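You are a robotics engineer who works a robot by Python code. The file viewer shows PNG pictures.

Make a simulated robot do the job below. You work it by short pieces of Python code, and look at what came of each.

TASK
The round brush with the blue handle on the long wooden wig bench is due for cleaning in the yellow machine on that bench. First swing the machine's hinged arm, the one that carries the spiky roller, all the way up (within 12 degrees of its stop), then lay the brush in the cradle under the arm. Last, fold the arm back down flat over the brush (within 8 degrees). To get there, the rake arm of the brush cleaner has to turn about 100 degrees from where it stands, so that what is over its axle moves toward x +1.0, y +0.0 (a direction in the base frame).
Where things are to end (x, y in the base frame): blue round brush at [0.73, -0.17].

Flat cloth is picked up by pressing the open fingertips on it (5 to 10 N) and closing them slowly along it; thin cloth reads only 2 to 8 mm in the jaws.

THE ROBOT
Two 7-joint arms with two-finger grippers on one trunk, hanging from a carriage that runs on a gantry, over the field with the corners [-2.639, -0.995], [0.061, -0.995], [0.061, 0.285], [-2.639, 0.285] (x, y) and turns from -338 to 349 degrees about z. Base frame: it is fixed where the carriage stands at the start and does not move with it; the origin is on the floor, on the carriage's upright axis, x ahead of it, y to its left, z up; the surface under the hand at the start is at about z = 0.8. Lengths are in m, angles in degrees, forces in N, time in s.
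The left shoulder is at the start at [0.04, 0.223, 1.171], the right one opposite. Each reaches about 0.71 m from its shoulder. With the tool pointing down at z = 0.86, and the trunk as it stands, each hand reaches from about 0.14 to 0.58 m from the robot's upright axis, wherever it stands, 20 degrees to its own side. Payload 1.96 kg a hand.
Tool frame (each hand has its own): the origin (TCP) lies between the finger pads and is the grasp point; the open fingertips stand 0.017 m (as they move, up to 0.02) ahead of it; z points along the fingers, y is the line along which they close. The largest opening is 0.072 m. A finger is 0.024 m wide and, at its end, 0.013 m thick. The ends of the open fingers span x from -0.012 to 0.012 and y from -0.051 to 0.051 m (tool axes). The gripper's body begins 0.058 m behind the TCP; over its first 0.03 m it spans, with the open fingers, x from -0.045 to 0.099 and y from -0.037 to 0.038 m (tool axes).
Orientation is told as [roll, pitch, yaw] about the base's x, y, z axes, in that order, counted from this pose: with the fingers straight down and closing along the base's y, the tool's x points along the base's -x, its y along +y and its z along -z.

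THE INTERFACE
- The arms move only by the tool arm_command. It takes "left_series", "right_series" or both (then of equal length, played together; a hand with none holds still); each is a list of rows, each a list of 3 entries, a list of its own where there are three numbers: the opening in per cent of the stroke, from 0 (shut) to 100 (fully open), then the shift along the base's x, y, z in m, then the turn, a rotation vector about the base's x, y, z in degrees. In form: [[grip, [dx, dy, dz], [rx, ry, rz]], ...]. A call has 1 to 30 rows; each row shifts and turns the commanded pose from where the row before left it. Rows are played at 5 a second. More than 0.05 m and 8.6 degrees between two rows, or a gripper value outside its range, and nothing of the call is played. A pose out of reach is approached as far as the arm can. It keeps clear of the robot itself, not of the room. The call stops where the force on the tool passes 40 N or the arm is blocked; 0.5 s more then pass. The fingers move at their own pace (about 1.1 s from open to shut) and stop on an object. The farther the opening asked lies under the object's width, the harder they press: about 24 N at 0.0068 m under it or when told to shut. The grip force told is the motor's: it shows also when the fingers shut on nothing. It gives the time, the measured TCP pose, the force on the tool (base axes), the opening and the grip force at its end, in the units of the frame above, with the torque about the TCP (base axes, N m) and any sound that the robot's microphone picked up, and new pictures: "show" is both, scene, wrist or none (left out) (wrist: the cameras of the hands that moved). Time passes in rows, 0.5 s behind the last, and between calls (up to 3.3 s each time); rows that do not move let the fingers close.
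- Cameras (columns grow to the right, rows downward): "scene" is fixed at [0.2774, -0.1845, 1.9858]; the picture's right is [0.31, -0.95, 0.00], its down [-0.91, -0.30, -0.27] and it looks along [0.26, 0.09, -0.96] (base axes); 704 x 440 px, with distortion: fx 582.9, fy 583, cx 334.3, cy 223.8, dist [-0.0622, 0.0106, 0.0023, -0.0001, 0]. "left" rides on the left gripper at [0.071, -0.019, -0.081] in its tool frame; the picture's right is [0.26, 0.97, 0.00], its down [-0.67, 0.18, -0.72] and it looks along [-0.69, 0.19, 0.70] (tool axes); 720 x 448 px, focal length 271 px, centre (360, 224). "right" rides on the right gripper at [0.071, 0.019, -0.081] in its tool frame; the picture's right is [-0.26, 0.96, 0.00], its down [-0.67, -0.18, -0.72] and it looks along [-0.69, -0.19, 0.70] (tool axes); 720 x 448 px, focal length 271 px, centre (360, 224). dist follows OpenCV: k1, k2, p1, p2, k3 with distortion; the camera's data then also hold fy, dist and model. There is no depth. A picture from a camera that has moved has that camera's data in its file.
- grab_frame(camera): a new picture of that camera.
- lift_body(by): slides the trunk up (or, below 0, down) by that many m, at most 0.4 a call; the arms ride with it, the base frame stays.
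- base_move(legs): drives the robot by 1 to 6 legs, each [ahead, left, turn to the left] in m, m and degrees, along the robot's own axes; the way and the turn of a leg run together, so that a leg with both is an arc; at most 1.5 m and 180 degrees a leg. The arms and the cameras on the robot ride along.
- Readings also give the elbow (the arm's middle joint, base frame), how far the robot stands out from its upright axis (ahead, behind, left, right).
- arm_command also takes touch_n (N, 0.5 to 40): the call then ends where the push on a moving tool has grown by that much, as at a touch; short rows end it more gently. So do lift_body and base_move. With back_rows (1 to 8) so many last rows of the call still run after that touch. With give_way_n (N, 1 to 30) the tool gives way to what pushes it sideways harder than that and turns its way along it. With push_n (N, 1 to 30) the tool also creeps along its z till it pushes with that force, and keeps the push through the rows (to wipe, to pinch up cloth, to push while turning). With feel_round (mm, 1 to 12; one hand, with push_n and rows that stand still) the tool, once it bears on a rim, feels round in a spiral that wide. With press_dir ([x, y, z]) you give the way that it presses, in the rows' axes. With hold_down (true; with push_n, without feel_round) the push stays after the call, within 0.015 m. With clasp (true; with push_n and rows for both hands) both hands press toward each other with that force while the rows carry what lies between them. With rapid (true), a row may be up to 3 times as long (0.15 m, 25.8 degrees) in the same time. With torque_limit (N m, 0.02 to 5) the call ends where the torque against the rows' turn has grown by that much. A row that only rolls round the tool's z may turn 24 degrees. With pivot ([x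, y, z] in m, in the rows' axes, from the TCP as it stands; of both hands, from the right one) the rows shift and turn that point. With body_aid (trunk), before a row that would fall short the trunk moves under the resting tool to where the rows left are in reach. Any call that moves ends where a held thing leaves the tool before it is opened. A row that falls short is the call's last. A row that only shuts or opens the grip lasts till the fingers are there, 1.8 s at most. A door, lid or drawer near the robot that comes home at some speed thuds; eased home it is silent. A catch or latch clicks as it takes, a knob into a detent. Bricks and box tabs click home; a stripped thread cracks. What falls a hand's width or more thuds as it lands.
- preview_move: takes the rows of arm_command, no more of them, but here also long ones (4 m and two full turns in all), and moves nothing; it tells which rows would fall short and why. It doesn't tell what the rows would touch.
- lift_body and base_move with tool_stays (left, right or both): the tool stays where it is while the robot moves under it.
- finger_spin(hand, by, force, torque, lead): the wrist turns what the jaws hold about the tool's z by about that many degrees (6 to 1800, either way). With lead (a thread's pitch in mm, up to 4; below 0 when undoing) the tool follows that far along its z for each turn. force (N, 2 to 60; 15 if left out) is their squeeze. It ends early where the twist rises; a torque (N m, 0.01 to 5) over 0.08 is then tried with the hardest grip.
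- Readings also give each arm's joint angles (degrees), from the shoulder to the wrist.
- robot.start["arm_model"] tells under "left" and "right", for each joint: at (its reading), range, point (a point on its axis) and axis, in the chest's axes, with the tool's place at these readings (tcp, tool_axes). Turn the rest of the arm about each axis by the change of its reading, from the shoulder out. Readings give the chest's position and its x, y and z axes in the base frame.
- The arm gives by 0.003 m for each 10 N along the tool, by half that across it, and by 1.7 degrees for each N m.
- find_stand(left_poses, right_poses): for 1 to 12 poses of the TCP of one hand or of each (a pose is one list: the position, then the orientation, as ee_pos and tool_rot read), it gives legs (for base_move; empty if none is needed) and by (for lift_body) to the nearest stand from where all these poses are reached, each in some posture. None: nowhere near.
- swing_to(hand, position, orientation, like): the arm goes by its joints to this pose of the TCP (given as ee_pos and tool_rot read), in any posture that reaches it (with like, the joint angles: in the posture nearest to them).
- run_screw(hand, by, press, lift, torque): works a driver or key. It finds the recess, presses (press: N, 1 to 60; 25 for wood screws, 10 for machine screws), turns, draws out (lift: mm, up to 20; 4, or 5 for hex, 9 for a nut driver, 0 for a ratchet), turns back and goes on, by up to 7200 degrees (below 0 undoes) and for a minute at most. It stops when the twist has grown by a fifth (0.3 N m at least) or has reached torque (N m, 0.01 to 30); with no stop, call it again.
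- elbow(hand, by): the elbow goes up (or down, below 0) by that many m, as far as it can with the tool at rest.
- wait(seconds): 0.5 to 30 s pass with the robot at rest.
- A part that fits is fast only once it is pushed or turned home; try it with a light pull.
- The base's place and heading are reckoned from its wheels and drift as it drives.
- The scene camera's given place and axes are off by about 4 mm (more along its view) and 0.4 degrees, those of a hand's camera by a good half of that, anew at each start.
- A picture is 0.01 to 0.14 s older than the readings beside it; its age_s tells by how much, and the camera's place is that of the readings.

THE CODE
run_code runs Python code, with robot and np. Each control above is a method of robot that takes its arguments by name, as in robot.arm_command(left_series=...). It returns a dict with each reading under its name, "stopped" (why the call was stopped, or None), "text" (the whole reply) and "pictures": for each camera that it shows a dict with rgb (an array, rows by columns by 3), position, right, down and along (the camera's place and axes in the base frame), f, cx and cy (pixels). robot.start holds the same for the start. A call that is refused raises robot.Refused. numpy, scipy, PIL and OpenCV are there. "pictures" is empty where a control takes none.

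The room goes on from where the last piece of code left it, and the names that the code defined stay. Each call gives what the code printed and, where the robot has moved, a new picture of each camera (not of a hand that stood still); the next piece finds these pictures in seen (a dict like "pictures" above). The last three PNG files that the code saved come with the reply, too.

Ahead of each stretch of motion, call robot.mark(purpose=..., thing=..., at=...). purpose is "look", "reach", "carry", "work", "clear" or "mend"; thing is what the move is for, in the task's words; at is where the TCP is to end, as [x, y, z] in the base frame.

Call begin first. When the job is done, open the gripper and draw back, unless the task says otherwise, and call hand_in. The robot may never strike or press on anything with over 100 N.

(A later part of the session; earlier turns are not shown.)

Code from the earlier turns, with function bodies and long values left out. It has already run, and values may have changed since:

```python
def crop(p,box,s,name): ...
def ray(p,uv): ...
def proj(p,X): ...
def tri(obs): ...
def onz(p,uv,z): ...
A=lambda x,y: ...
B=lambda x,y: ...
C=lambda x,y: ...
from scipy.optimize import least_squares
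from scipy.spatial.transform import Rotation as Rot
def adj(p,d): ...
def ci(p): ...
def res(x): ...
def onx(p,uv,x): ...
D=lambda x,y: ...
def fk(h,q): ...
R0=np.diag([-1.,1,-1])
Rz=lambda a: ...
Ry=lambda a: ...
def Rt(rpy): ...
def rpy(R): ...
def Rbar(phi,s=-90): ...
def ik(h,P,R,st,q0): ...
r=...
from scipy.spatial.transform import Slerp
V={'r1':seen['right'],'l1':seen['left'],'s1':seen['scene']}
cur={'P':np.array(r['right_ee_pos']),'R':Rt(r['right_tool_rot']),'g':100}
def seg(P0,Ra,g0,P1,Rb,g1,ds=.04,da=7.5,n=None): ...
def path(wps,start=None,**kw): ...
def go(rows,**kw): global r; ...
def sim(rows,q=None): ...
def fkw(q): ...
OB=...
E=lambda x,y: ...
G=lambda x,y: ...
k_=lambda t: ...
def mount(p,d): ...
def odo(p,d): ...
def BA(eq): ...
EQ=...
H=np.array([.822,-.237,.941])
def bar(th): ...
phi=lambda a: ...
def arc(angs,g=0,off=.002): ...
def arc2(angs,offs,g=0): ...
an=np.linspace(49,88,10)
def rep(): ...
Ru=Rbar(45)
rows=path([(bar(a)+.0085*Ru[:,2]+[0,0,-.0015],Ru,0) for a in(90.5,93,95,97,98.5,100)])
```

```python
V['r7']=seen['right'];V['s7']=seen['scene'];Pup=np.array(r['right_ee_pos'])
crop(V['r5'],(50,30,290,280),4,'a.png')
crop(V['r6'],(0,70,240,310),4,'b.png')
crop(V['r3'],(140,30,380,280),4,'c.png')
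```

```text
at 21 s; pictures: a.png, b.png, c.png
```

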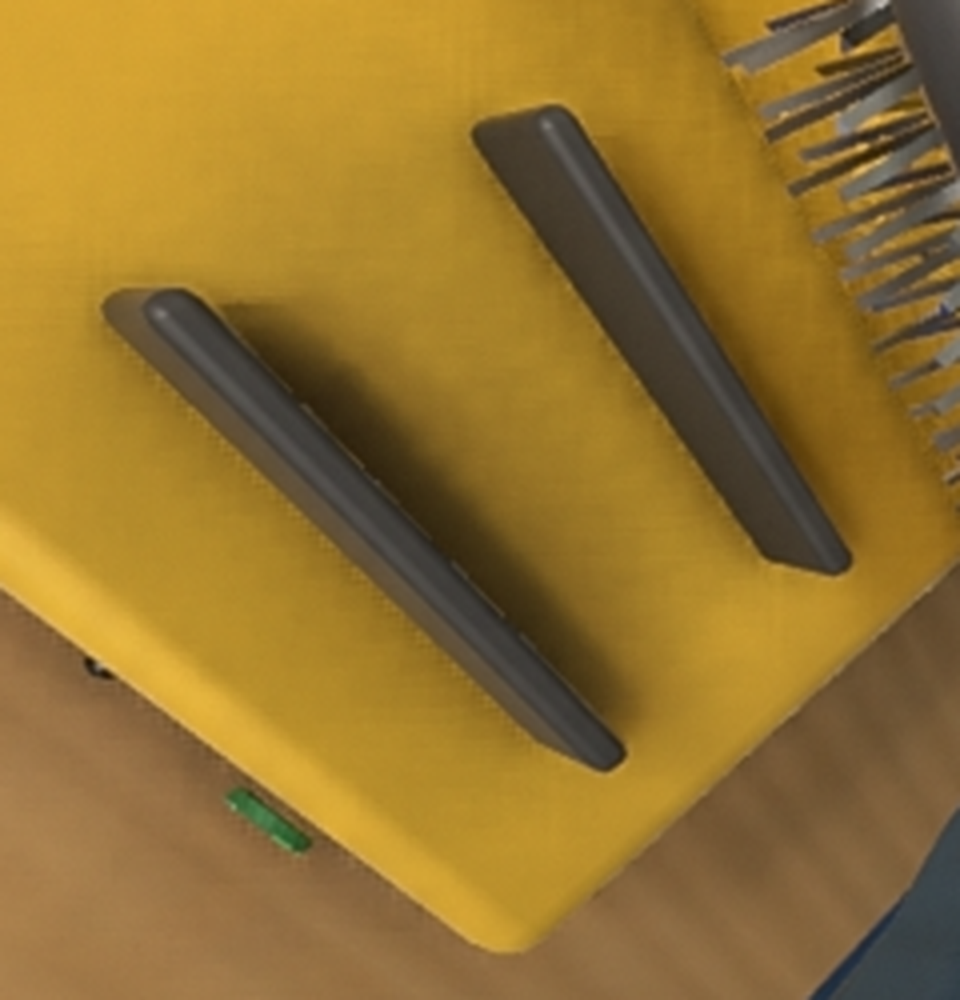

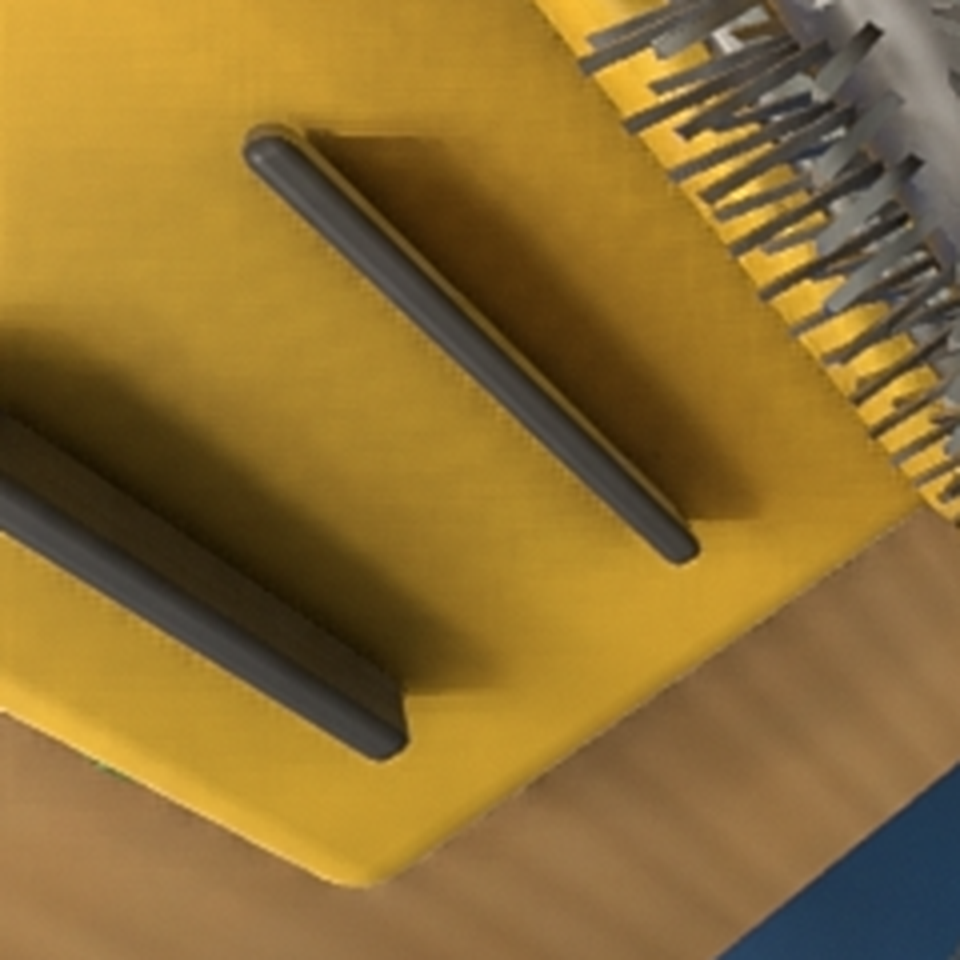

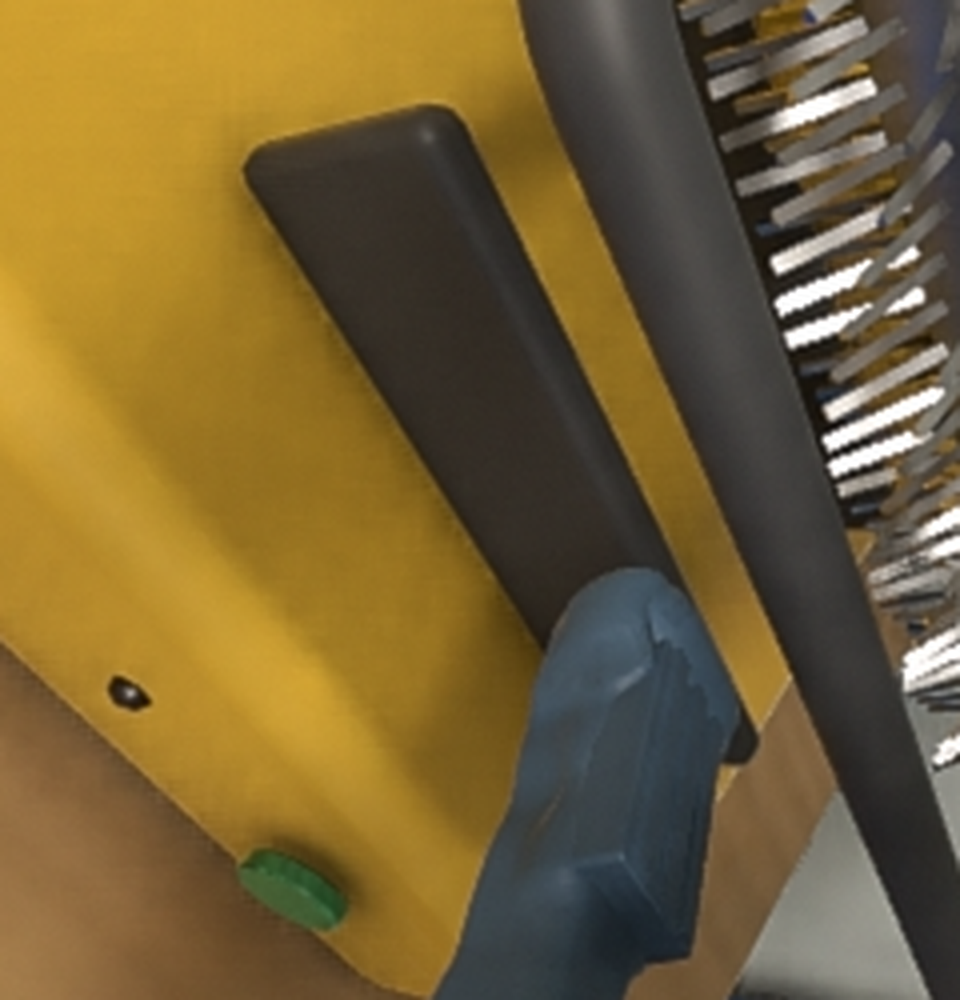

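```python
def pv(v,x0,y0,s): return lambda x,y:(v,np.array([x0+x/s-.5,y0+y/s-.5]))
a5,a6,a3=pv('r5',50,30,4),pv('r6',0,70,4),pv('r3',140,30,4)
OB['green']+=[a3(290,892),a5(266,822)];OB['led']+=[a3(128,692)]
OB['cradle front L']+=[a3(243,168),a5(100,305)];OB['cradle front R']+=[a5(538,740)]
OB['fr top L']=[a3(435,125),a5(175,310)]
OB['fr top R']=[a5(605,755),a6(384,740),a3(742,745)]
OB['bk top L']=[a5(557,122),a6(267,150),('r7',np.array([15,132.]))]
OB['bk top R']=[a5(835,558),a6(680,548),('r7',np.array([137,229.]))]
xb,CB=BA(EQ)
for n,uv in dict(hend=D(778,882),junc=D(512,555),tip=D(262,260),h1=D(750,905),h2=D(805,860),b1=D(325,452),b2=D(457,358)).items(): print(n,onz(CB['s2'],uv,.829))
print(tri([(CB['s2'],D(262,260)),(CB['l0'],np.array([320+608/8-.5,418/8-.5]))]))
```

```text
57.58902496334133 252
[[ 0.0025 -0.0005 -0.0006 -0.0066  0.0003  0.0009]
 [ 0.001  -0.0001 -0.0005  0.0007  0.0004  0.0005]
 [ 0.001   0.0001  0.0012 -0.0024  0.0029  0.0014]] [0.0002 0.0002 0.0009]
green [ 0.6449 -0.2726  0.8311]
led [ 0.6497 -0.2329  0.8304]
bail R root [ 0.713  -0.3088  0.9427]
bail L root [ 0.7086 -0.1658  0.9429]
knob [ 0.8182 -0.3291  0.9438]
axle R end [ 0.8231 -0.306   0.9397]
cradle front R [ 0.6896 -0.281   0.8624]
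cradle front L [ 0.69   -0.1839  0.8624]
bolt RF [ 0.6878 -0.3345  0.8088]
bolt RB [ 0.7765 -0.3357  0.8089]
bolt LF [ 0.6871 -0.0114  0.8089]
bolt LB [ 0.7769 -0.0116  0.8088]
table corner [ 0.8927 -0.4383  0.8056]
cloth corner [ 0.5723 -0.0966  0.8079]
box c1 [ 0.8963 -0.3364  0.9187]
box c2 [ 0.8946 -0.4034  0.9203]
box c3 [ 0.8978 -0.4047  0.984 ]
box c4 [ 0.8966 -0.3364  0.9857]
fr top L [ 0.6933 -0.185   0.89  ]
fr top R [ 0.6922 -0.2795  0.8906]
bk top L [ 0.7581 -0.1854  0.8934]
bk top R [ 0.7581 -0.2782  0.8922]
{'bar': array([0.6578, 0.9417]), 'axle': array([0.8225, 0.9397]), 'roller': array([0.7243, 0.9423])} -8.476380332888174e-05
hend [ 0.2838 -0.0616  0.829 ]
junc [0.3445 0.0403 0.829 ]
tip [0.4004 0.1389 0.829 ]
h1 [ 0.2755 -0.0564  0.829 ]
h2 [ 0.2918 -0.0667  0.829 ]
b1 [0.3548 0.1012 0.829 ]
b2 [0.3918 0.0752 0.829 ]
(array([0.4006, 0.1381, 0.8343]), [array([-0.1, -0.5]), array([-0.2, -0.6])])
at 21 s; pictures: none, as the robot has not moved
```

```python
ub=np.array([np.cos(np.radians(59.6)),np.sin(np.radians(59.6)),0])
Pb=np.array([.3445,.0403,.830])-.028*ub;Rb=Rz(59.6)@R0
Pback=cur['P']-.055*Ru[:,2]
rows0=[[33,[0,0,0],[0,0,0]]]+path([(cur['P']-.03*Ru[:,2],Ru,33,dict(n=2)),(Pback,Ru,33,dict(n=1))])
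def curve(Pa,Ra,ga,Pe,Re,ge,C1,C2,N,e=lambda t:t):
    sl=Slerp([0,1],Rot.from_matrix([Ra,Re]));w=[]
    for i in range(1,N+1):
        t=i/N;w.append(((1-t)**3*Pa+3*t*(1-t)**2*np.array(C1)+3*t*t*(1-t)*np.array(C2)+t**3*Pe,sl(e(t)).as_matrix(),ga+(ge-ga)*t))
    return w
Pab=Pb+[0,0,.075]
w1=curve(Pback,Ru,33,Pab,Rb,70,[.62,-.2,1.13],[.36,.02,1.0],20)
rows1=path(w1,start=dict(P=Pback,R=Ru,g=33),da=8.5,ds=.049)
print(len(rows1),robot.preview_move(right_series=rows0+rows1+[[70,[0,0,-.075],[0,0,0]]])['text'])
robot.mark(purpose='clear',thing='rake arm of the brush cleaner',at=Pback.tolist())
go(rows0)
```

```text
20 right hand would fall short: row 15, 16, 17 (row 15: joint 1, 4 at its end (1 is at the shoulder); short by 0.036 m and 8.0 degrees; another posture of the arm reaches the last pose; with body_aid the robot looks for a place from which the rows are in reach)
time_s: 24.3
right_ee_pos: [0.8132, -0.2373, 1.1356]
right_tool_rot: [44.8, 0.0, -89.8]
right_force: [0.4, -0.1, 0.1]
right_wrist_torque: [0.01, -0.02, -0.01]
right_width: 0.0232
right_finger_force: 0.1
right_joint angles: [147.5, 34.9, -46.3, 83.7, -2.8, -5.2, 91.8]
right_elbow: [0.4649, -0.2282, 1.4114]
right joints allow a turn about the tool's z of: [110.0, -360.0]
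chest position: [0.0528, -0.1372, 1.2522]
cmd [ 0.8116 -0.2365  1.1369] [ 45.   0. -90.]
at 24 s; pictures: scene, right
```

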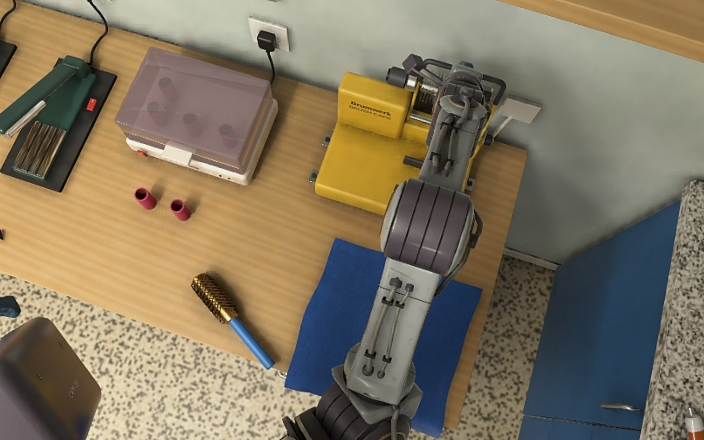

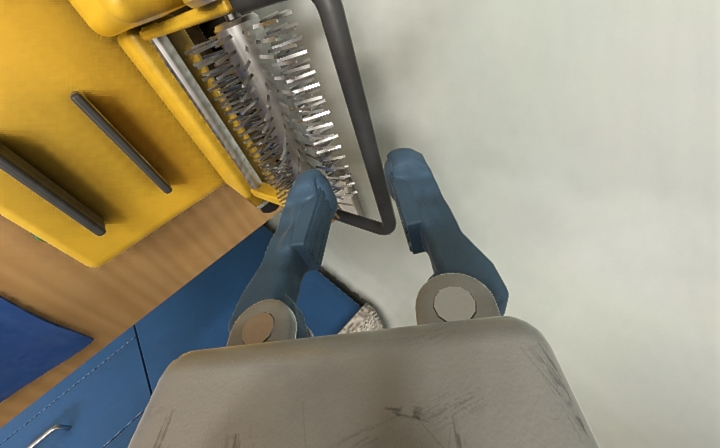

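```python
V['r8']=seen['right'];V['s8']=seen['scene']
c8=mount(V['r8'],xb[6:12]);H=np.array([.8225,-.237,.940])
for a in(96,98,100,102): print(a,[np.round(proj(c8,bar(a)+[0,dy,0]),1) for dy in(.05,0,-.062)],np.round(proj(CB['s2'],bar(a)+[0,-.05,0]),1))
g=V['r8']['rgb'].mean(2)
for v in(40,60,140,150,215):
    xs=np.arange(int(318+v*.22),int(350+v*.21));m=g[v,xs]<115;print(v,xs[m].min(),xs[m].max())
for C1,C2 in[([.66,-.18,1.12],[.42,.05,.96]),([.66,-.16,1.10],[.44,.06,.94]),([.68,-.15,1.08],[.46,.07,.93])]:
    w1=curve(cur['P'],cur['R'],33,Pb+[0,0,.06],Rb,70,C1,C2,20)
    rows1=path(w1,da=8.5,ds=.049)
    t=robot.preview_move(right_series=rows1+[[70,[0,0,-.06],[0,0,0]]])['text'];print(len(rows1),t)
    if 'every row' in t: break
sim(rows1)
```

```text
96 [array([316. ,  49.1]), array([352.3, 157.9]), array([378.2, 235.6])] [491.3  82.8]
98 [array([325.6,  43.4]), array([358.9, 151.6]), array([382.9, 229.7])] [491.9  80.2]
100 [array([334.4,  38. ]), array([365. , 145.6]), array([387.3, 223.9])] [492.6  77.7]
102 [array([342.4,  32.9]), array([370.5, 139.6]), array([391.3, 218.2])] [493.2  75.3]
40 327 351
60 333 356
140 348 378
150 351 380
215 365 394
20 every row is in reach
[ 0.788 -0.227  1.133] [145.  28. -54.  92. -15.  -1.  91.] 0.0 elb [ 0.45 -0.2   1.42] wr [ 0.67 -0.24  1.26]
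[ 0.764 -0.215  1.128] [141.  22. -60.  98. -26.   3.  89.] 0.0 elb [ 0.45 -0.17  1.42] wr [ 0.65 -0.23  1.25]
[ 0.738 -0.201  1.12 ] [137.  17. -63. 104. -34.   7.  84.] 0.0 elb [ 0.44 -0.15  1.42] wr [ 0.63 -0.23  1.25]
[ 0.712 -0.185  1.111] [135.  12. -65. 109. -40.  10.  77.] 0.0 elb [ 0.43 -0.13  1.42] wr [ 0.6  -0.22  1.24]
[ 0.685 -0.168  1.101] [133.   9. -65. 115. -44.  12.  70.] 0.0 elb [ 0.42 -0.12  1.42] wr [ 0.58 -0.21  1.24]
[ 0.658 -0.151  1.089] [133.   6. -63. 120. -45.  13.  62.] 0.0 elb [ 0.41 -0.1   1.42] wr [ 0.56 -0.19  1.23]
[ 0.63  -0.132  1.077] [133.   3. -60. 124. -45.  15.  55.] 0.0 elb [ 0.4  -0.09  1.42] wr [ 0.54 -0.18  1.22]
[ 0.603 -0.113  1.063] [134.   1. -55. 128. -43.  16.  49.] 0.0 elb [ 0.39 -0.09  1.42] wr [ 0.52 -0.16  1.21]
[ 0.575 -0.095  1.048] [135.  -1. -49. 131. -39.  17.  44.] 0.0 elb [ 0.39 -0.08  1.42] wr [ 0.5  -0.15  1.2 ]
[ 0.548 -0.076  1.033] [136.  -1. -41. 134. -33.  18.  40.] 0.0 elb [ 0.38 -0.08  1.43] wr [ 0.48 -0.13  1.19]
[ 0.521 -0.059  1.018] [137.  -0. -32. 135. -26.  18.  37.] 0.0 elb [ 0.38 -0.08  1.43] wr [ 0.47 -0.11  1.17]
[ 0.495 -0.042  1.002] [137.   2. -22. 135. -17.  19.  35.] 0.0 elb [ 0.38 -0.09  1.43] wr [ 0.45 -0.09  1.16]
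[ 0.469 -0.027  0.987] [136.   4. -12. 134.  -8.  18.  33.] 0.0 elb [ 0.39 -0.09  1.42] wr [ 0.43 -0.07  1.15]
[ 0.445 -0.013  0.971] [133.   7.  -3. 133.   1.  17.  30.] 0.0 elb [ 0.4  -0.08  1.41] wr [ 0.41 -0.05  1.14]
[ 0.422 -0.001  0.956] [129.   9.   6. 130.   9.  16.  27.] 0.0 elb [ 0.41 -0.08  1.39] wr [ 0.4  -0.04  1.12]
[0.4   0.008 0.941] [124.  10.  13. 128.  15.  14.  23.] 0.0 elb [ 0.42 -0.07  1.38] wr [ 0.38 -0.02  1.11]
[0.38  0.015 0.927] [120.  11.  20. 125.  21.  12.  18.] 0.0 elb [ 0.43 -0.07  1.36] wr [ 0.37 -0.01  1.1 ]
[0.362 0.019 0.913] [115.  11.  25. 122.  27.  10.  12.] 0.0 elb [ 0.43 -0.06  1.34] wr [0.35 0.   1.09]
[0.345 0.019 0.901] [110.  11.  30. 119.  31.   8.   6.] 0.0 elb [ 0.43 -0.05  1.32] wr [0.34 0.01 1.07]
[0.33  0.016 0.89 ] [106.  10.  33. 117.  35.   6.   0.] 0.0 elb [ 0.43 -0.04  1.3 ] wr [0.33 0.02 1.06]
at 24 s; pictures: scene
```

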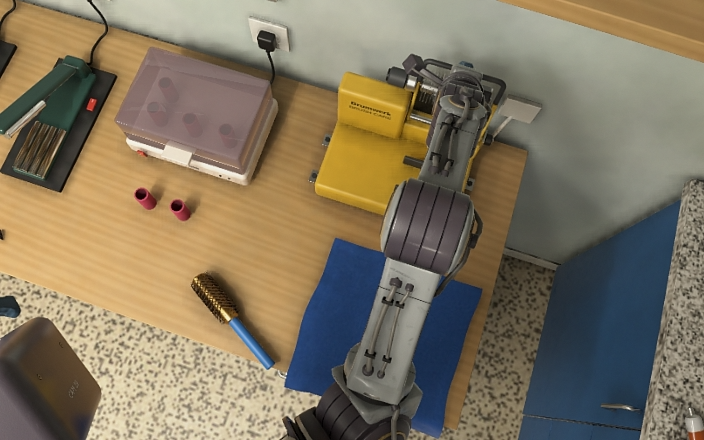

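```python
robot.mark(purpose='reach',thing='blue round brush',at=Pb.tolist())
go(rows1)
```

```text
time_s: 28.9
right_ee_pos: [0.3327, 0.0157, 0.89]
right_tool_rot: [-0.2, 0.1, 59.7]
right_force: [-0.5, -0.2, -0.9]
right_wrist_torque: [0.01, 0.0, 0.01]
right_width: 0.0491
right_finger_force: 0.1
right_joint angles: [115.0, -10.7, 13.2, 117.7, 7.6, 2.8, 10.5]
right_elbow: [0.3537, -0.0002, 1.3372]
right joints allow a turn about the tool's z of: [180.0, -190.0]
chest position: [0.0529, -0.1372, 1.2521]
cmd [0.3303 0.0161 0.89  ] [ 0.   0.  59.6]
at 29 s; pictures: scene, right
```

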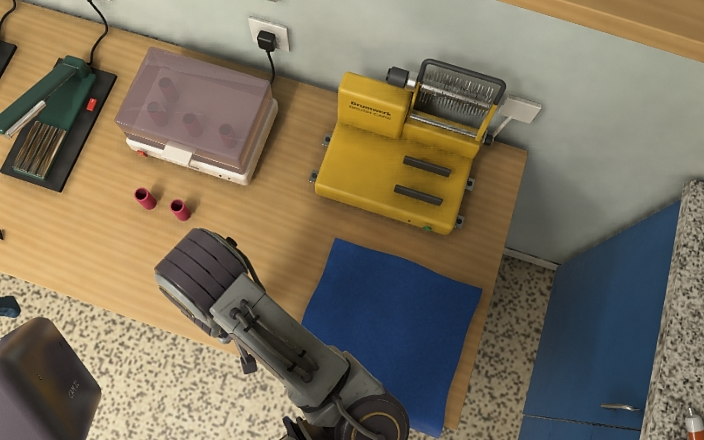

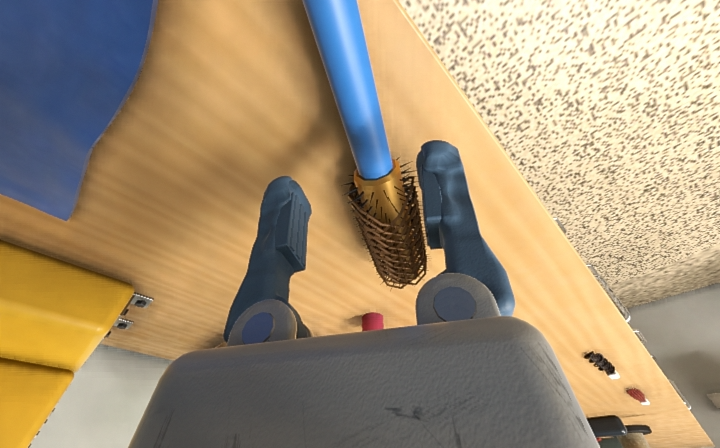

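```python
V['r9']=seen['right'];V['s9']=seen['scene']
c9=mount(V['r9'],xb[6:12]);im=V['r9']['rgb'].astype(int)
def edges(im,vs,x0,x1):
    out=[]
    for v in vs:
        xs=np.arange(x0,x1);m=(im[v,xs,2]-im[v,xs,0])>10;out.append((v,xs[m].min()-.5,xs[m].max()+.5))
    return out
ed=edges(im,range(5,170,15),280,405)
ims=V['s2']['rgb'].astype(float);es=[]
for v in range(326,360,3):
    xs=np.arange(222,280);d=ims[v,xs,2]-ims[v,xs,0]+20;i=np.where(d>0)[0];a,b=i.min(),i.max()
    es.append((v,xs[a]-d[a]/(d[a]-d[a-1]),xs[b]+d[b]/(d[b]-d[b+1])))
nb=np.array([-ub[1],ub[0],0])
def rs(x):
    p=Pb+x[0]*nb+[0,0,x[1]];u=ub+x[2]*nb+[0,0,x[3]];u/=np.linalg.norm(u);o=[]
    for c,E_,w in((c9,ed,.0004),(CB['s2'],es,.001)):
        for v,a,b in E_:
            for uu in(a,b):
                oo,d=ray(c,(uu,v));n=np.cross(d,u);o.append((abs((p-oo)@n)/np.linalg.norm(n)-x[4])/w)
    return np.r_[o,x[3]/.02,x[1]/.004]
f=least_squares(rs,[0,0,0,0,.01]);print(f.x,f.cost)
for z in(.825,.83,.835): print(z,[((onz(c9,((a+b)/2,v),z)-Pb)@np.array([ub,nb]).T) for v,a,b in(ed[0],ed[-1])],(onz(c9,(377,180),z+.01)-Pb)@np.array([ub,nb]).T)
print('cloth corner',tri([(c9,np.array([66.5,219.5])),(CB['s2'],A(205,913)[1]),(CB['l0'],C(882,50)[1])]))
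print('edge',onz(c9,(400,3),.807),onz(c9,(520,175),.807),onz(CB['s2'],D(300,735),.807))
crop(V['r9'],(300,120,480,300),5,'a.png');crop(V['s9'],(295,40,555,255),5,'b.png')
```

```text
[ 0.0022 -0.0127  0.0072  0.0048  0.0111] 13.115142271509075
0.825 [array([-0.0567,  0.0027]), array([0.0174, 0.0032])] [0.029 0.003]
0.83 [array([-0.0572,  0.0032]), array([0.0144, 0.0037])] [0.0254 0.0036]
0.835 [array([-0.0576,  0.0038]), array([0.0114, 0.0042])] [0.0217 0.0041]
cloth corner (array([ 0.5727, -0.098 ,  0.8045]), [array([2.2, 0.5]), array([-0.1, -0. ]), array([-0.8, -0.1])])
edge [ 0.2787 -0.0086  0.807 ] [0.2795 0.1294 0.807 ] [0.2788 0.0837 0.807 ]
at 29 s; pictures: a.png, b.png
```

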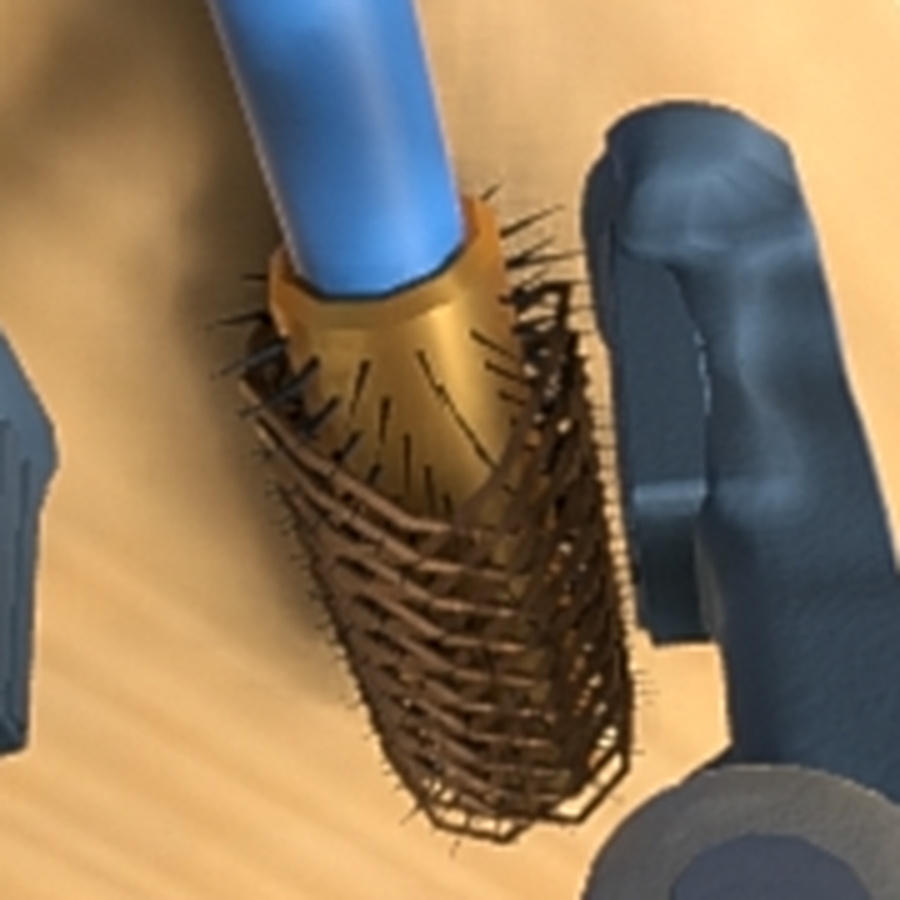

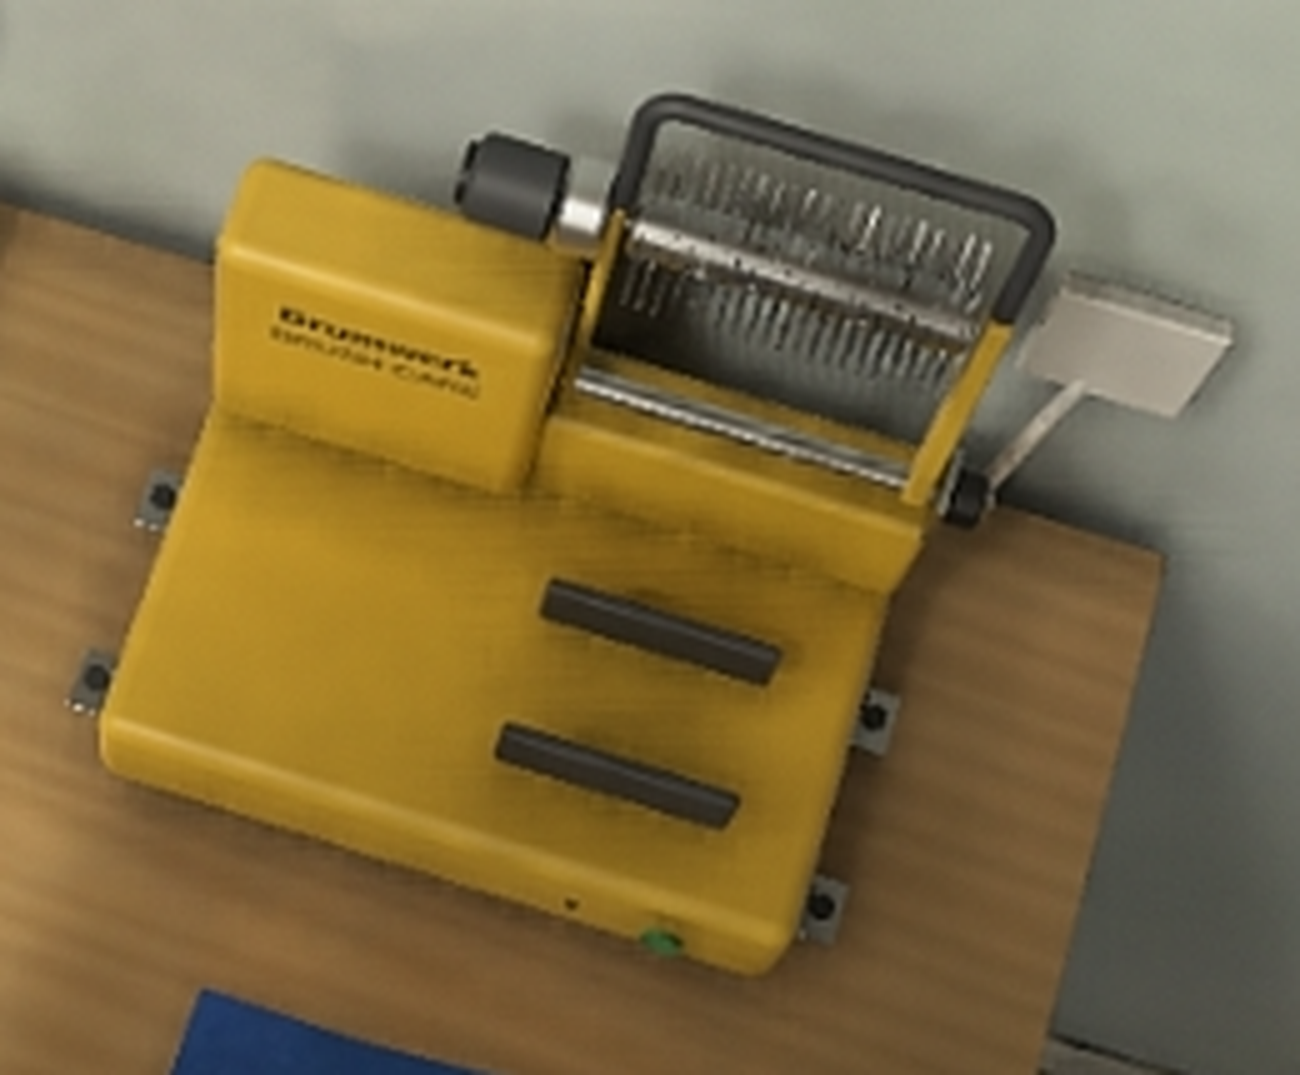

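```python
Pb2=Pb+.0035*nb+[-.001,0,-.001]+.002*ub;Rb=Rz(60)@R0
robot.mark(purpose='reach',thing='blue round brush',at=Pb2.tolist())
go(path([(Pb2+[0,0,.012],Rb,65,dict(n=3)),(Pb2,Rb,60,dict(n=2))]))
if np.linalg.norm(r['right_force'])<4: go([[0,[0,0,0],[0,0,0]]])
```

```text
time_s: 30.6
right_ee_pos: [0.328, 0.0189, 0.828]
right_tool_rot: [0.0, 0.2, 60.3]
right_force: [-0.2, 0.1, -0.1]
right_wrist_torque: [-0.01, 0.0, -0.01]
right_width: 0.0423
right_finger_force: 0.0
right_joint angles: [100.4, -9.6, 13.0, 105.9, 11.1, 5.1, 7.1]
right_elbow: [0.3641, 0.0034, 1.273]
right joints allow a turn about the tool's z of: [190.0, -190.0]
chest position: [0.0522, -0.1389, 1.2522]
cmd [0.3273 0.0196 0.829 ] [ 0. -0. 60.]
time_s: 31.6
right_ee_pos: [0.328, 0.0189, 0.8279]
right_tool_rot: [0.0, 0.2, 60.3]
right_force: [0.0, 0.9, -0.1]
right_mean force: [-0.01, 0.01, 0.05]
right_wrist_torque: [0.01, -0.01, 0.03]
right_width: 0.0154
right_finger_force: 23.9
right_joint angles: [100.3, -9.6, 13.0, 105.9, 11.1, 5.2, 7.2]
right_elbow: [0.3641, 0.0034, 1.273]
right joints allow a turn about the tool's z of: [190.0, -190.0]
chest position: [0.0522, -0.1389, 1.2522]
cmd [0.3273 0.0196 0.829 ] [ 0. -0. 60.]
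at 32 s; pictures: scene, right
```

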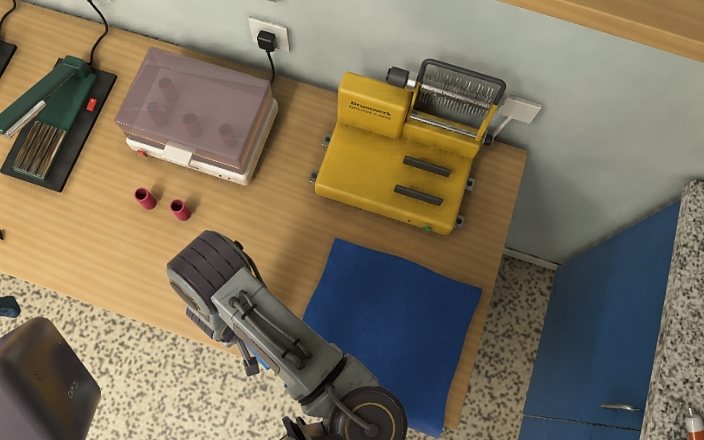

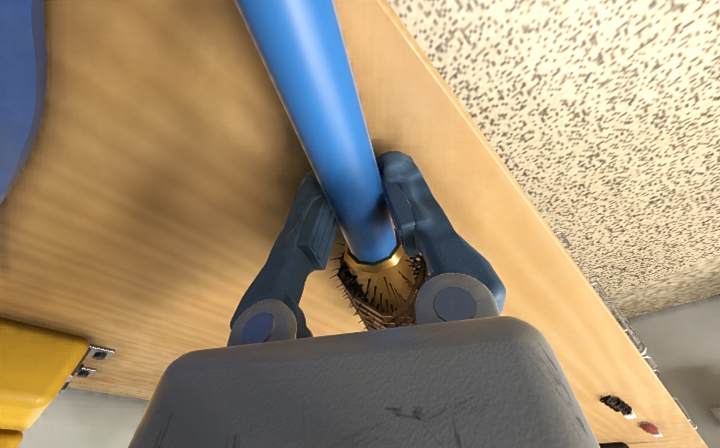

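```python
V['r10']=seen['right']
Rp=Rbar(85);Pp=np.array([.7255,-.148,.884]);Pov=Pp+[-.002,0,.05]
lift=cur['P']+[0.004,0,.035]
w2=[(cur['P']+[0,0,.012],cur['R'],0),(lift,cur['R'],0)]+curve(lift,cur['R'],0,Pov,Rp,0,[.37,.02,1.0],[.62,-.13,.98],21,e=lambda t:min(1,t*1.08))
rows2=path(w2,da=8.5,ds=.049)
for p,R,g in w2: print(np.round(p,3),'tip',np.round(p-.142*R[:,0],3),'end',np.round(p+.095*R[:,0],3))
print(len(rows2),robot.preview_move(right_series=rows2+[[0,[0.002,0,-.055],[0,0,0]]])['text'])
```

```text
[0.327 0.02  0.841] tip [0.398 0.143 0.841] end [ 0.28  -0.063  0.841]
[0.331 0.02  0.864] tip [0.402 0.143 0.864] end [ 0.284 -0.063  0.864]
[0.338 0.019 0.882] tip [0.425 0.131 0.883] end [ 0.28  -0.056  0.882]
[0.348 0.016 0.899] tip [0.449 0.116 0.9  ] end [ 0.28  -0.051  0.898]
[0.36  0.011 0.913] tip [0.473 0.097 0.915] end [ 0.284 -0.046  0.912]
[0.374 0.005 0.926] tip [0.498 0.075 0.929] end [ 0.291 -0.041  0.924]
[ 0.39  -0.002  0.936] tip [0.522 0.05  0.94 ] end [ 0.302 -0.037  0.934]
[ 0.408 -0.01   0.945] tip [0.546 0.023 0.949] end [ 0.316 -0.033  0.943]
[ 0.427 -0.02   0.953] tip [ 0.568 -0.005  0.957] end [ 0.333 -0.03   0.95 ]
[ 0.448 -0.03   0.959] tip [ 0.59  -0.034  0.963] end [ 0.353 -0.027  0.956]
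[ 0.469 -0.041  0.963] tip [ 0.609 -0.064  0.968] end [ 0.376 -0.025  0.96 ]
[ 0.492 -0.052  0.966] tip [ 0.627 -0.093  0.971] end [ 0.401 -0.024  0.963]
[ 0.515 -0.063  0.968] tip [ 0.643 -0.123  0.973] end [ 0.428 -0.023  0.965]
[ 0.538 -0.074  0.969] tip [ 0.657 -0.151  0.973] end [ 0.458 -0.023  0.966]
[ 0.561 -0.086  0.968] tip [ 0.669 -0.177  0.972] end [ 0.489 -0.024  0.965]
[ 0.584 -0.096  0.967] tip [ 0.679 -0.202  0.97 ] end [ 0.521 -0.026  0.964]
[ 0.607 -0.107  0.964] tip [ 0.687 -0.224  0.967] end [ 0.554 -0.028  0.962]
[ 0.629 -0.117  0.961] tip [ 0.693 -0.244  0.963] end [ 0.587 -0.032  0.959]
[ 0.651 -0.125  0.957] tip [ 0.697 -0.26   0.958] end [ 0.62  -0.035  0.955]
[ 0.671 -0.133  0.952] tip [ 0.699 -0.272  0.953] end [ 0.653 -0.04   0.951]
[ 0.69  -0.14   0.946] tip [ 0.699 -0.281  0.947] end [ 0.685 -0.045  0.946]
[ 0.708 -0.145  0.94 ] tip [ 0.708 -0.287  0.94 ] end [ 0.708 -0.05   0.94 ]
[ 0.724 -0.148  0.934] tip [ 0.724 -0.29   0.934] end [ 0.724 -0.053  0.934]
23 every row is in reach
at 32 s; pictures: scene
```

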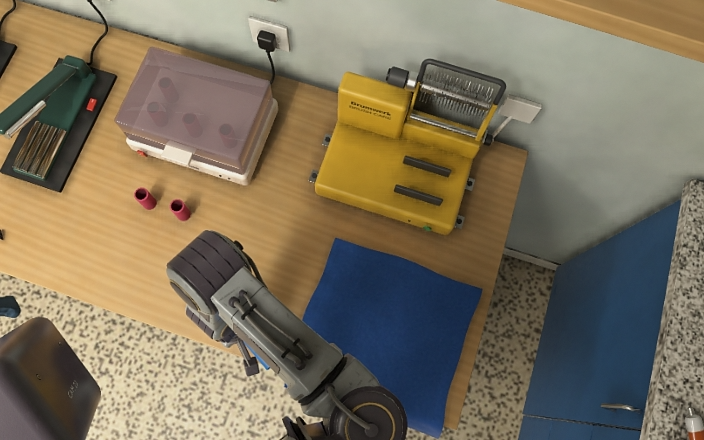

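```python
robot.mark(purpose='carry',thing='blue round brush',at=Pp.tolist())
go(rows2)
```

```text
time_s: 36.8
right_ee_pos: [0.7258, -0.148, 0.9346]
right_tool_rot: [4.9, 0.0, -90.0]
right_force: [0.7, -0.2, -0.5]
right_wrist_torque: [0.05, 0.0, 0.02]
right_width: 0.0154
right_finger_force: 24.1
right_joint angles: [110.2, 47.2, -0.7, 61.6, 18.2, -35.9, 86.9]
right_elbow: [0.5134, -0.202, 1.286]
right joints allow a turn about the tool's z of: [150.0, -360.0]
chest position: [0.0522, -0.1389, 1.2522]
cmd [ 0.7235 -0.148   0.934 ] [  5.   0. -90.]
at 37 s; pictures: scene, right
```

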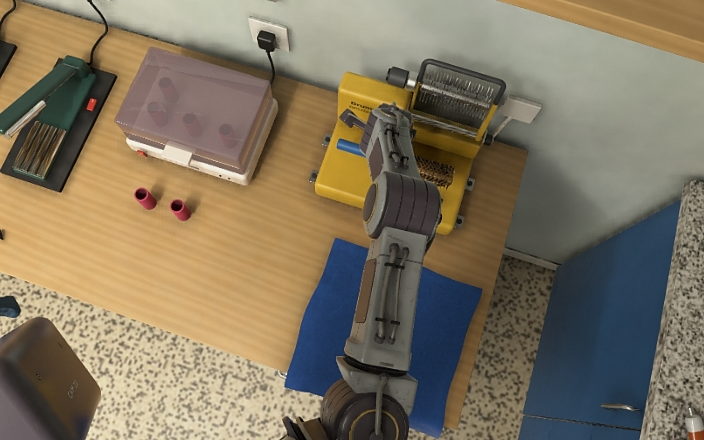

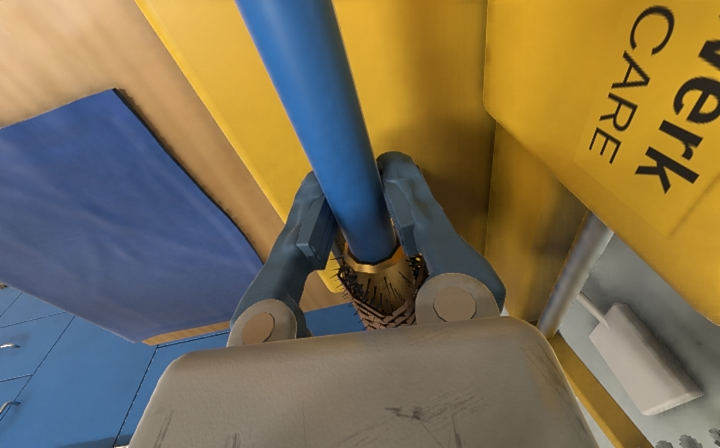

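```python
V['s11']=seen['scene'];V['r11']=seen['right']
crop(V['s11'],(320,100,490,240),7,'a.png')
for y in(-.055,-.175,-.25,-.288): print(y,(proj(CB['s2'],[.7255,y,.934])+.5-[320,100])*7)
S9=pv('s9',295,40,5)
for n,uv in dict(bl=(553,588),br=(778,657),fl=(508,731),fr=(737,803)).items(): print(n,onz(CB['s2'],S9(*uv)[1],.893))
```

```text
-0.055 [140.8748 297.2478]
-0.175 [552.206  424.3952]
-0.25 [812.2956 505.319 ]
-0.288 [944.7998 546.703 ]
bl [ 0.7536 -0.1856  0.893 ]
br [ 0.754  -0.2799  0.893 ]
fl [ 0.6891 -0.1859  0.893 ]
fr [ 0.6891 -0.2806  0.893 ]
at 37 s; pictures: a.png
```

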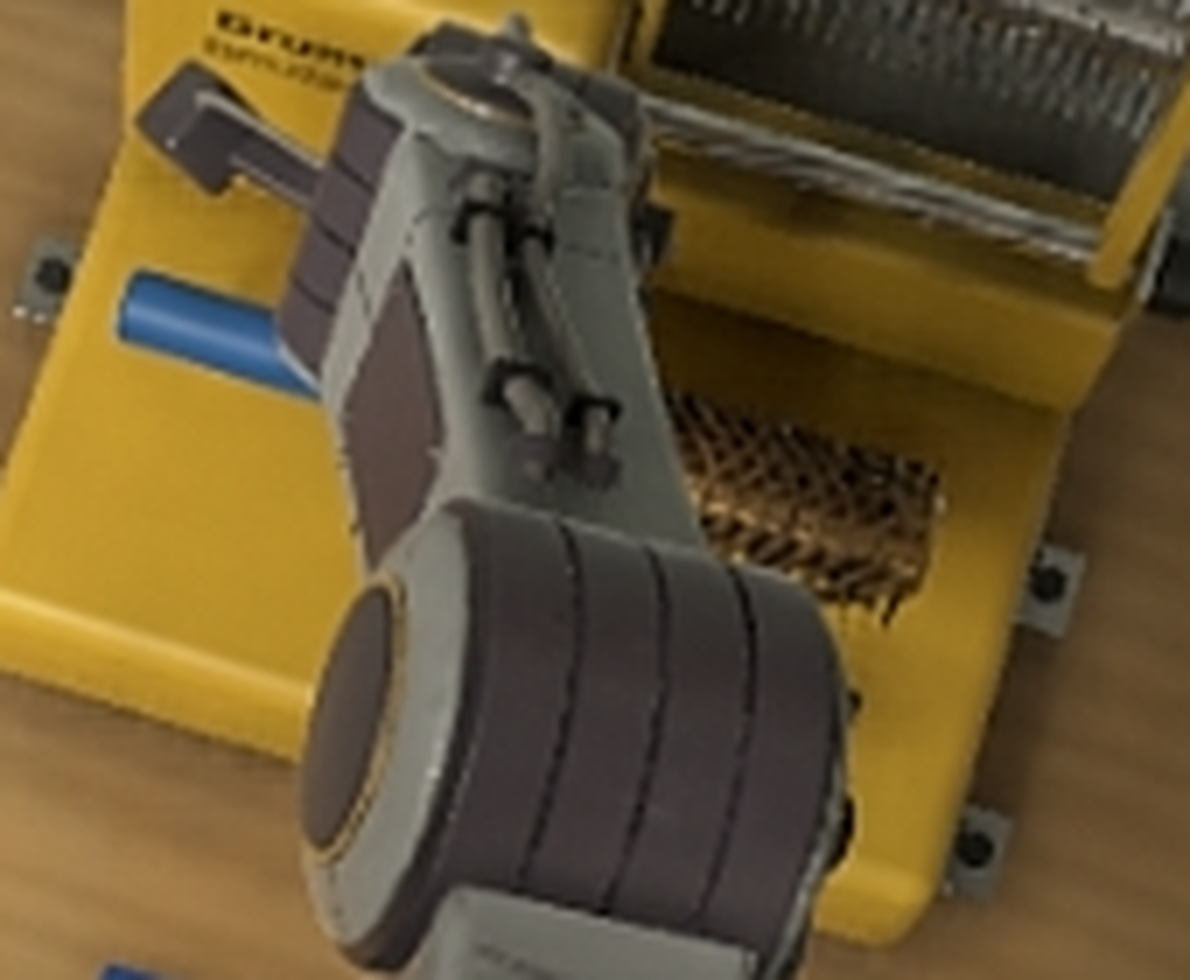

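```python
P1=cur['P']+[-.001,-.003,-.02]
go(path([(P1,Rp,0,dict(n=4)),(P1+[0,0,-.024],Rp,0,dict(n=5)),(P1+[0,0,-.039],Rp,0,dict(n=6))]),touch_n=3)
```

```text
time_s: 39.6
right_ee_pos: [0.7245, -0.151, 0.8869]
right_tool_rot: [4.9, -0.1, -89.9]
right_force: [0.3, 0.0, 0.1]
right_wrist_torque: [0.05, 0.01, 0.02]
right_width: 0.0154
right_finger_force: 23.8
right_joint angles: [97.6, 47.2, 4.9, 54.7, 13.7, -34.8, 89.2]
right_elbow: [0.5156, -0.1961, 1.25]
right joints allow a turn about the tool's z of: [140.0, -350.0]
chest position: [0.0523, -0.1389, 1.2522]
stopped in row 12 (right hand): the force on the tool changed by as much as was asked; the commanded pose now lies on the row's line, as far along as the tool got
cmd [ 0.7245 -0.151   0.8869] [  4.9  -0.1 -89.9]
at 40 s; pictures: scene, right
```

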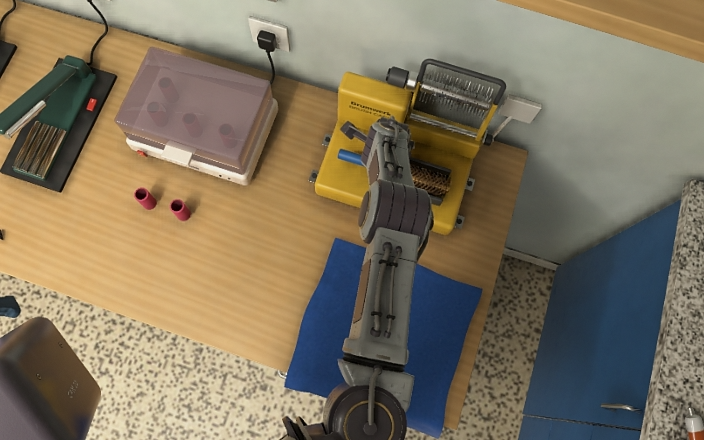

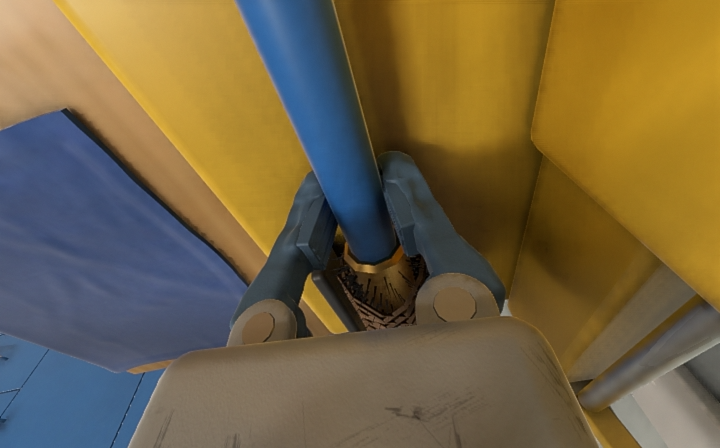

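```python
H=np.array([.8225,-.237,.9405])
Ru=Rbar(44);Pgr=bar(100)+.007*Ru[:,2];Ppr=bar(100)-.045*Ru[:,2]
P0_=cur['P']+[-.001,0,-.0015];R0_=cur['R'];P1=P0_+[-.004,0,.045]
rowsA=path([(P0_,R0_,30,dict(n=1))])+[[52,[0,0,0],[0,0,0]]]+path([(P0_+[-.001,0,.015],R0_,52),(P1,R0_,52)],start=dict(P=P0_,R=R0_,g=52))
w3=curve(P1,R0_,52,Ppr,Ru,38,[.71,-.16,1.04],[.75,-.237,1.17],11)
rowsB=path(w3,start=dict(P=P1,R=R0_,g=52),da=8.5,ds=.049)
for p,R,g in w3: print(np.round(p,3),'body far corner',np.round(p-.058*R[:,2]+.05*R[:,1],3),np.round(p-.15*R[:,2]+.05*R[:,1],3))
t=robot.preview_move(right_series=rowsA+rowsB+path([(Pgr,Ru,38)],start=dict(P=Ppr,R=Ru,g=38)))['text'];print(t)
if 'every row' in t:
    robot.mark(purpose='clear',thing='blue round brush',at=P1.tolist());go(rowsA)
    if not r['stopped']:
        robot.mark(purpose='reach',thing='rake arm of the brush cleaner',at=Pgr.tolist());go(rowsB)
```

```text
[ 0.718 -0.155  0.961] body far corner [ 0.759 -0.155  1.026] [ 0.745 -0.155  1.116]
[ 0.719 -0.162  0.991] body far corner [ 0.756 -0.162  1.058] [ 0.736 -0.162  1.148]
[ 0.722 -0.171  1.021] body far corner [ 0.754 -0.17   1.09 ] [ 0.729 -0.17   1.179]
[ 0.728 -0.181  1.049] body far corner [ 0.755 -0.181  1.121] [ 0.724 -0.181  1.207]
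[ 0.735 -0.192  1.075] body far corner [ 0.758 -0.192  1.148] [ 0.721 -0.192  1.232]
[ 0.745 -0.203  1.098] body far corner [ 0.763 -0.203  1.172] [ 0.721 -0.203  1.254]
[ 0.756 -0.213  1.116] body far corner [ 0.769 -0.213  1.192] [ 0.722 -0.213  1.271]
[ 0.77  -0.223  1.13 ] body far corner [ 0.778 -0.223  1.206] [ 0.725 -0.223  1.282]
[ 0.785 -0.23   1.138] body far corner [ 0.788 -0.23   1.215] [ 0.731 -0.23   1.287]
[ 0.802 -0.235  1.14 ] body far corner [ 0.8   -0.235  1.216] [ 0.738 -0.235  1.285]
[ 0.82  -0.237  1.134] body far corner [ 0.813 -0.237  1.21 ] [ 0.747 -0.237  1.274]
every row is in reach
time_s: 41.6
right_ee_pos: [0.7192, -0.1506, 0.9336]
right_tool_rot: [5.0, -0.1, -89.9]
right_force: [0.0, -0.6, 0.2]
right_wrist_torque: [0.01, 0.0, 0.0]
right_width: 0.0377
right_finger_force: 0.1
right_joint angles: [111.7, 48.0, -0.8, 64.4, 19.2, -33.8, 86.1]
right_elbow: [0.5137, -0.207, 1.2906]
right joints allow a turn about the tool's z of: [130.0, -360.0]
chest position: [0.0523, -0.1389, 1.2522]
cmd [ 0.7195 -0.151   0.9304] [  4.9  -0.1 -89.9]
time_s: 44.2
right_ee_pos: [0.8192, -0.2375, 1.1359]
right_tool_rot: [45.8, 0.3, -89.9]
right_force: [0.7, -0.1, 0.3]
right_wrist_torque: [0.0, 0.01, -0.03]
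right_width: 0.0278
right_finger_force: 0.0
right_joint angles: [154.2, 42.3, -38.1, 82.1, 9.1, -4.2, 81.6]
right_elbow: [0.4661, -0.263, 1.4049]
right joints allow a turn about the tool's z of: [110.0, -360.0]
chest position: [0.0522, -0.1389, 1.2527]
cmd [ 0.8199 -0.237   1.134 ] [ 46.  -0. -90.]
at 44 s; pictures: scene, right
```

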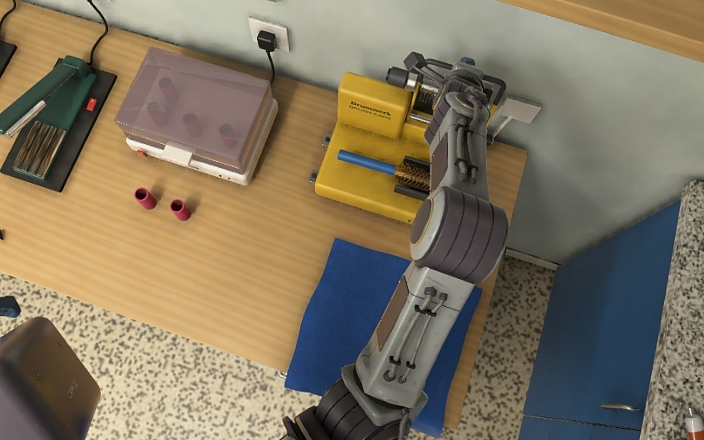

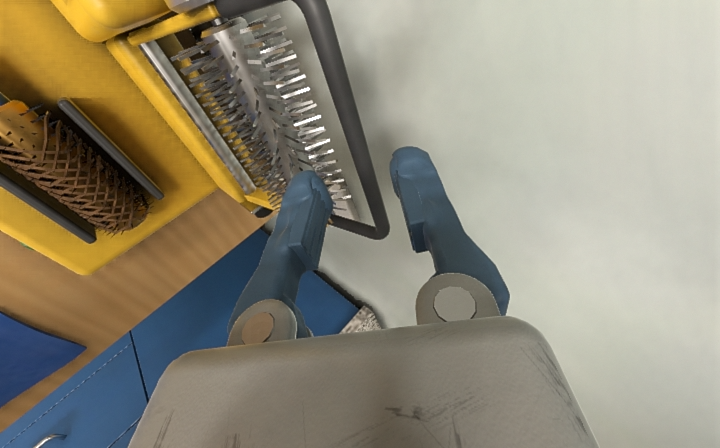

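```python
V['s12']=seen['scene'];V['r12']=seen['right'];c=mount(V['r12'],xb[6:12])
crop(V['s12'],(320,100,490,240),7,'a.png')
for a in(97,98,99,100,101): print(a,[np.round(proj(c,bar(a)+[0,dy,0]),1) for dy in(.05,0,-.055)])
g=V['r12']['rgb'].mean(2)
for v in(40,140,150,215):
    xs=np.arange(int(297+v*.29),int(335+v*.27));m=g[v,xs]<105;print(v,xs[m].min(),xs[m].max())
print(onz(CB['s2'],(339,155),.884),onz(CB['s2'],(396,171),.885))
phi2=lambda a:20+.24*a
angs=[98,95,91,86,81,76,71,66,61,56,51,46,41,36,31,26,21,17,13]
wf=[(bar(a)+min(.0085,.007+(100-a)*.0001)*Rbar(phi2(a))[:,2],Rbar(phi2(a)),0) for a in angs]
print(robot.preview_move(right_series=path([(Pgr,Ru,33)]+wf+[(bar(0)+.0085*Rbar(20)[:,2],Rbar(20),0),(bar(0)-.05*Rbar(20)[:,2],Rbar(24),0)]))['text'])
```

```text
97 [array([308.9,  53.1]), array([347.5, 161.4]), array([372.5, 231.7])]
98 [array([313.8,  50.2]), array([350.7, 158.1]), array([374.9, 228.6])]
99 [array([318.4,  47.3]), array([353.9, 154.9]), array([377.2, 225.6])]
100 [array([322.8,  44.5]), array([356.9, 151.8]), array([379.4, 222.6])]
101 [array([327.1,  41.8]), array([359.8, 148.7]), array([381.5, 219.6])]
40 312 337
140 346 365
150 342 368
215 359 386
[ 0.719  -0.0566  0.884 ] [ 0.7222 -0.1767  0.885 ]
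every row is in reach
at 44 s; pictures: scene, a.png
```

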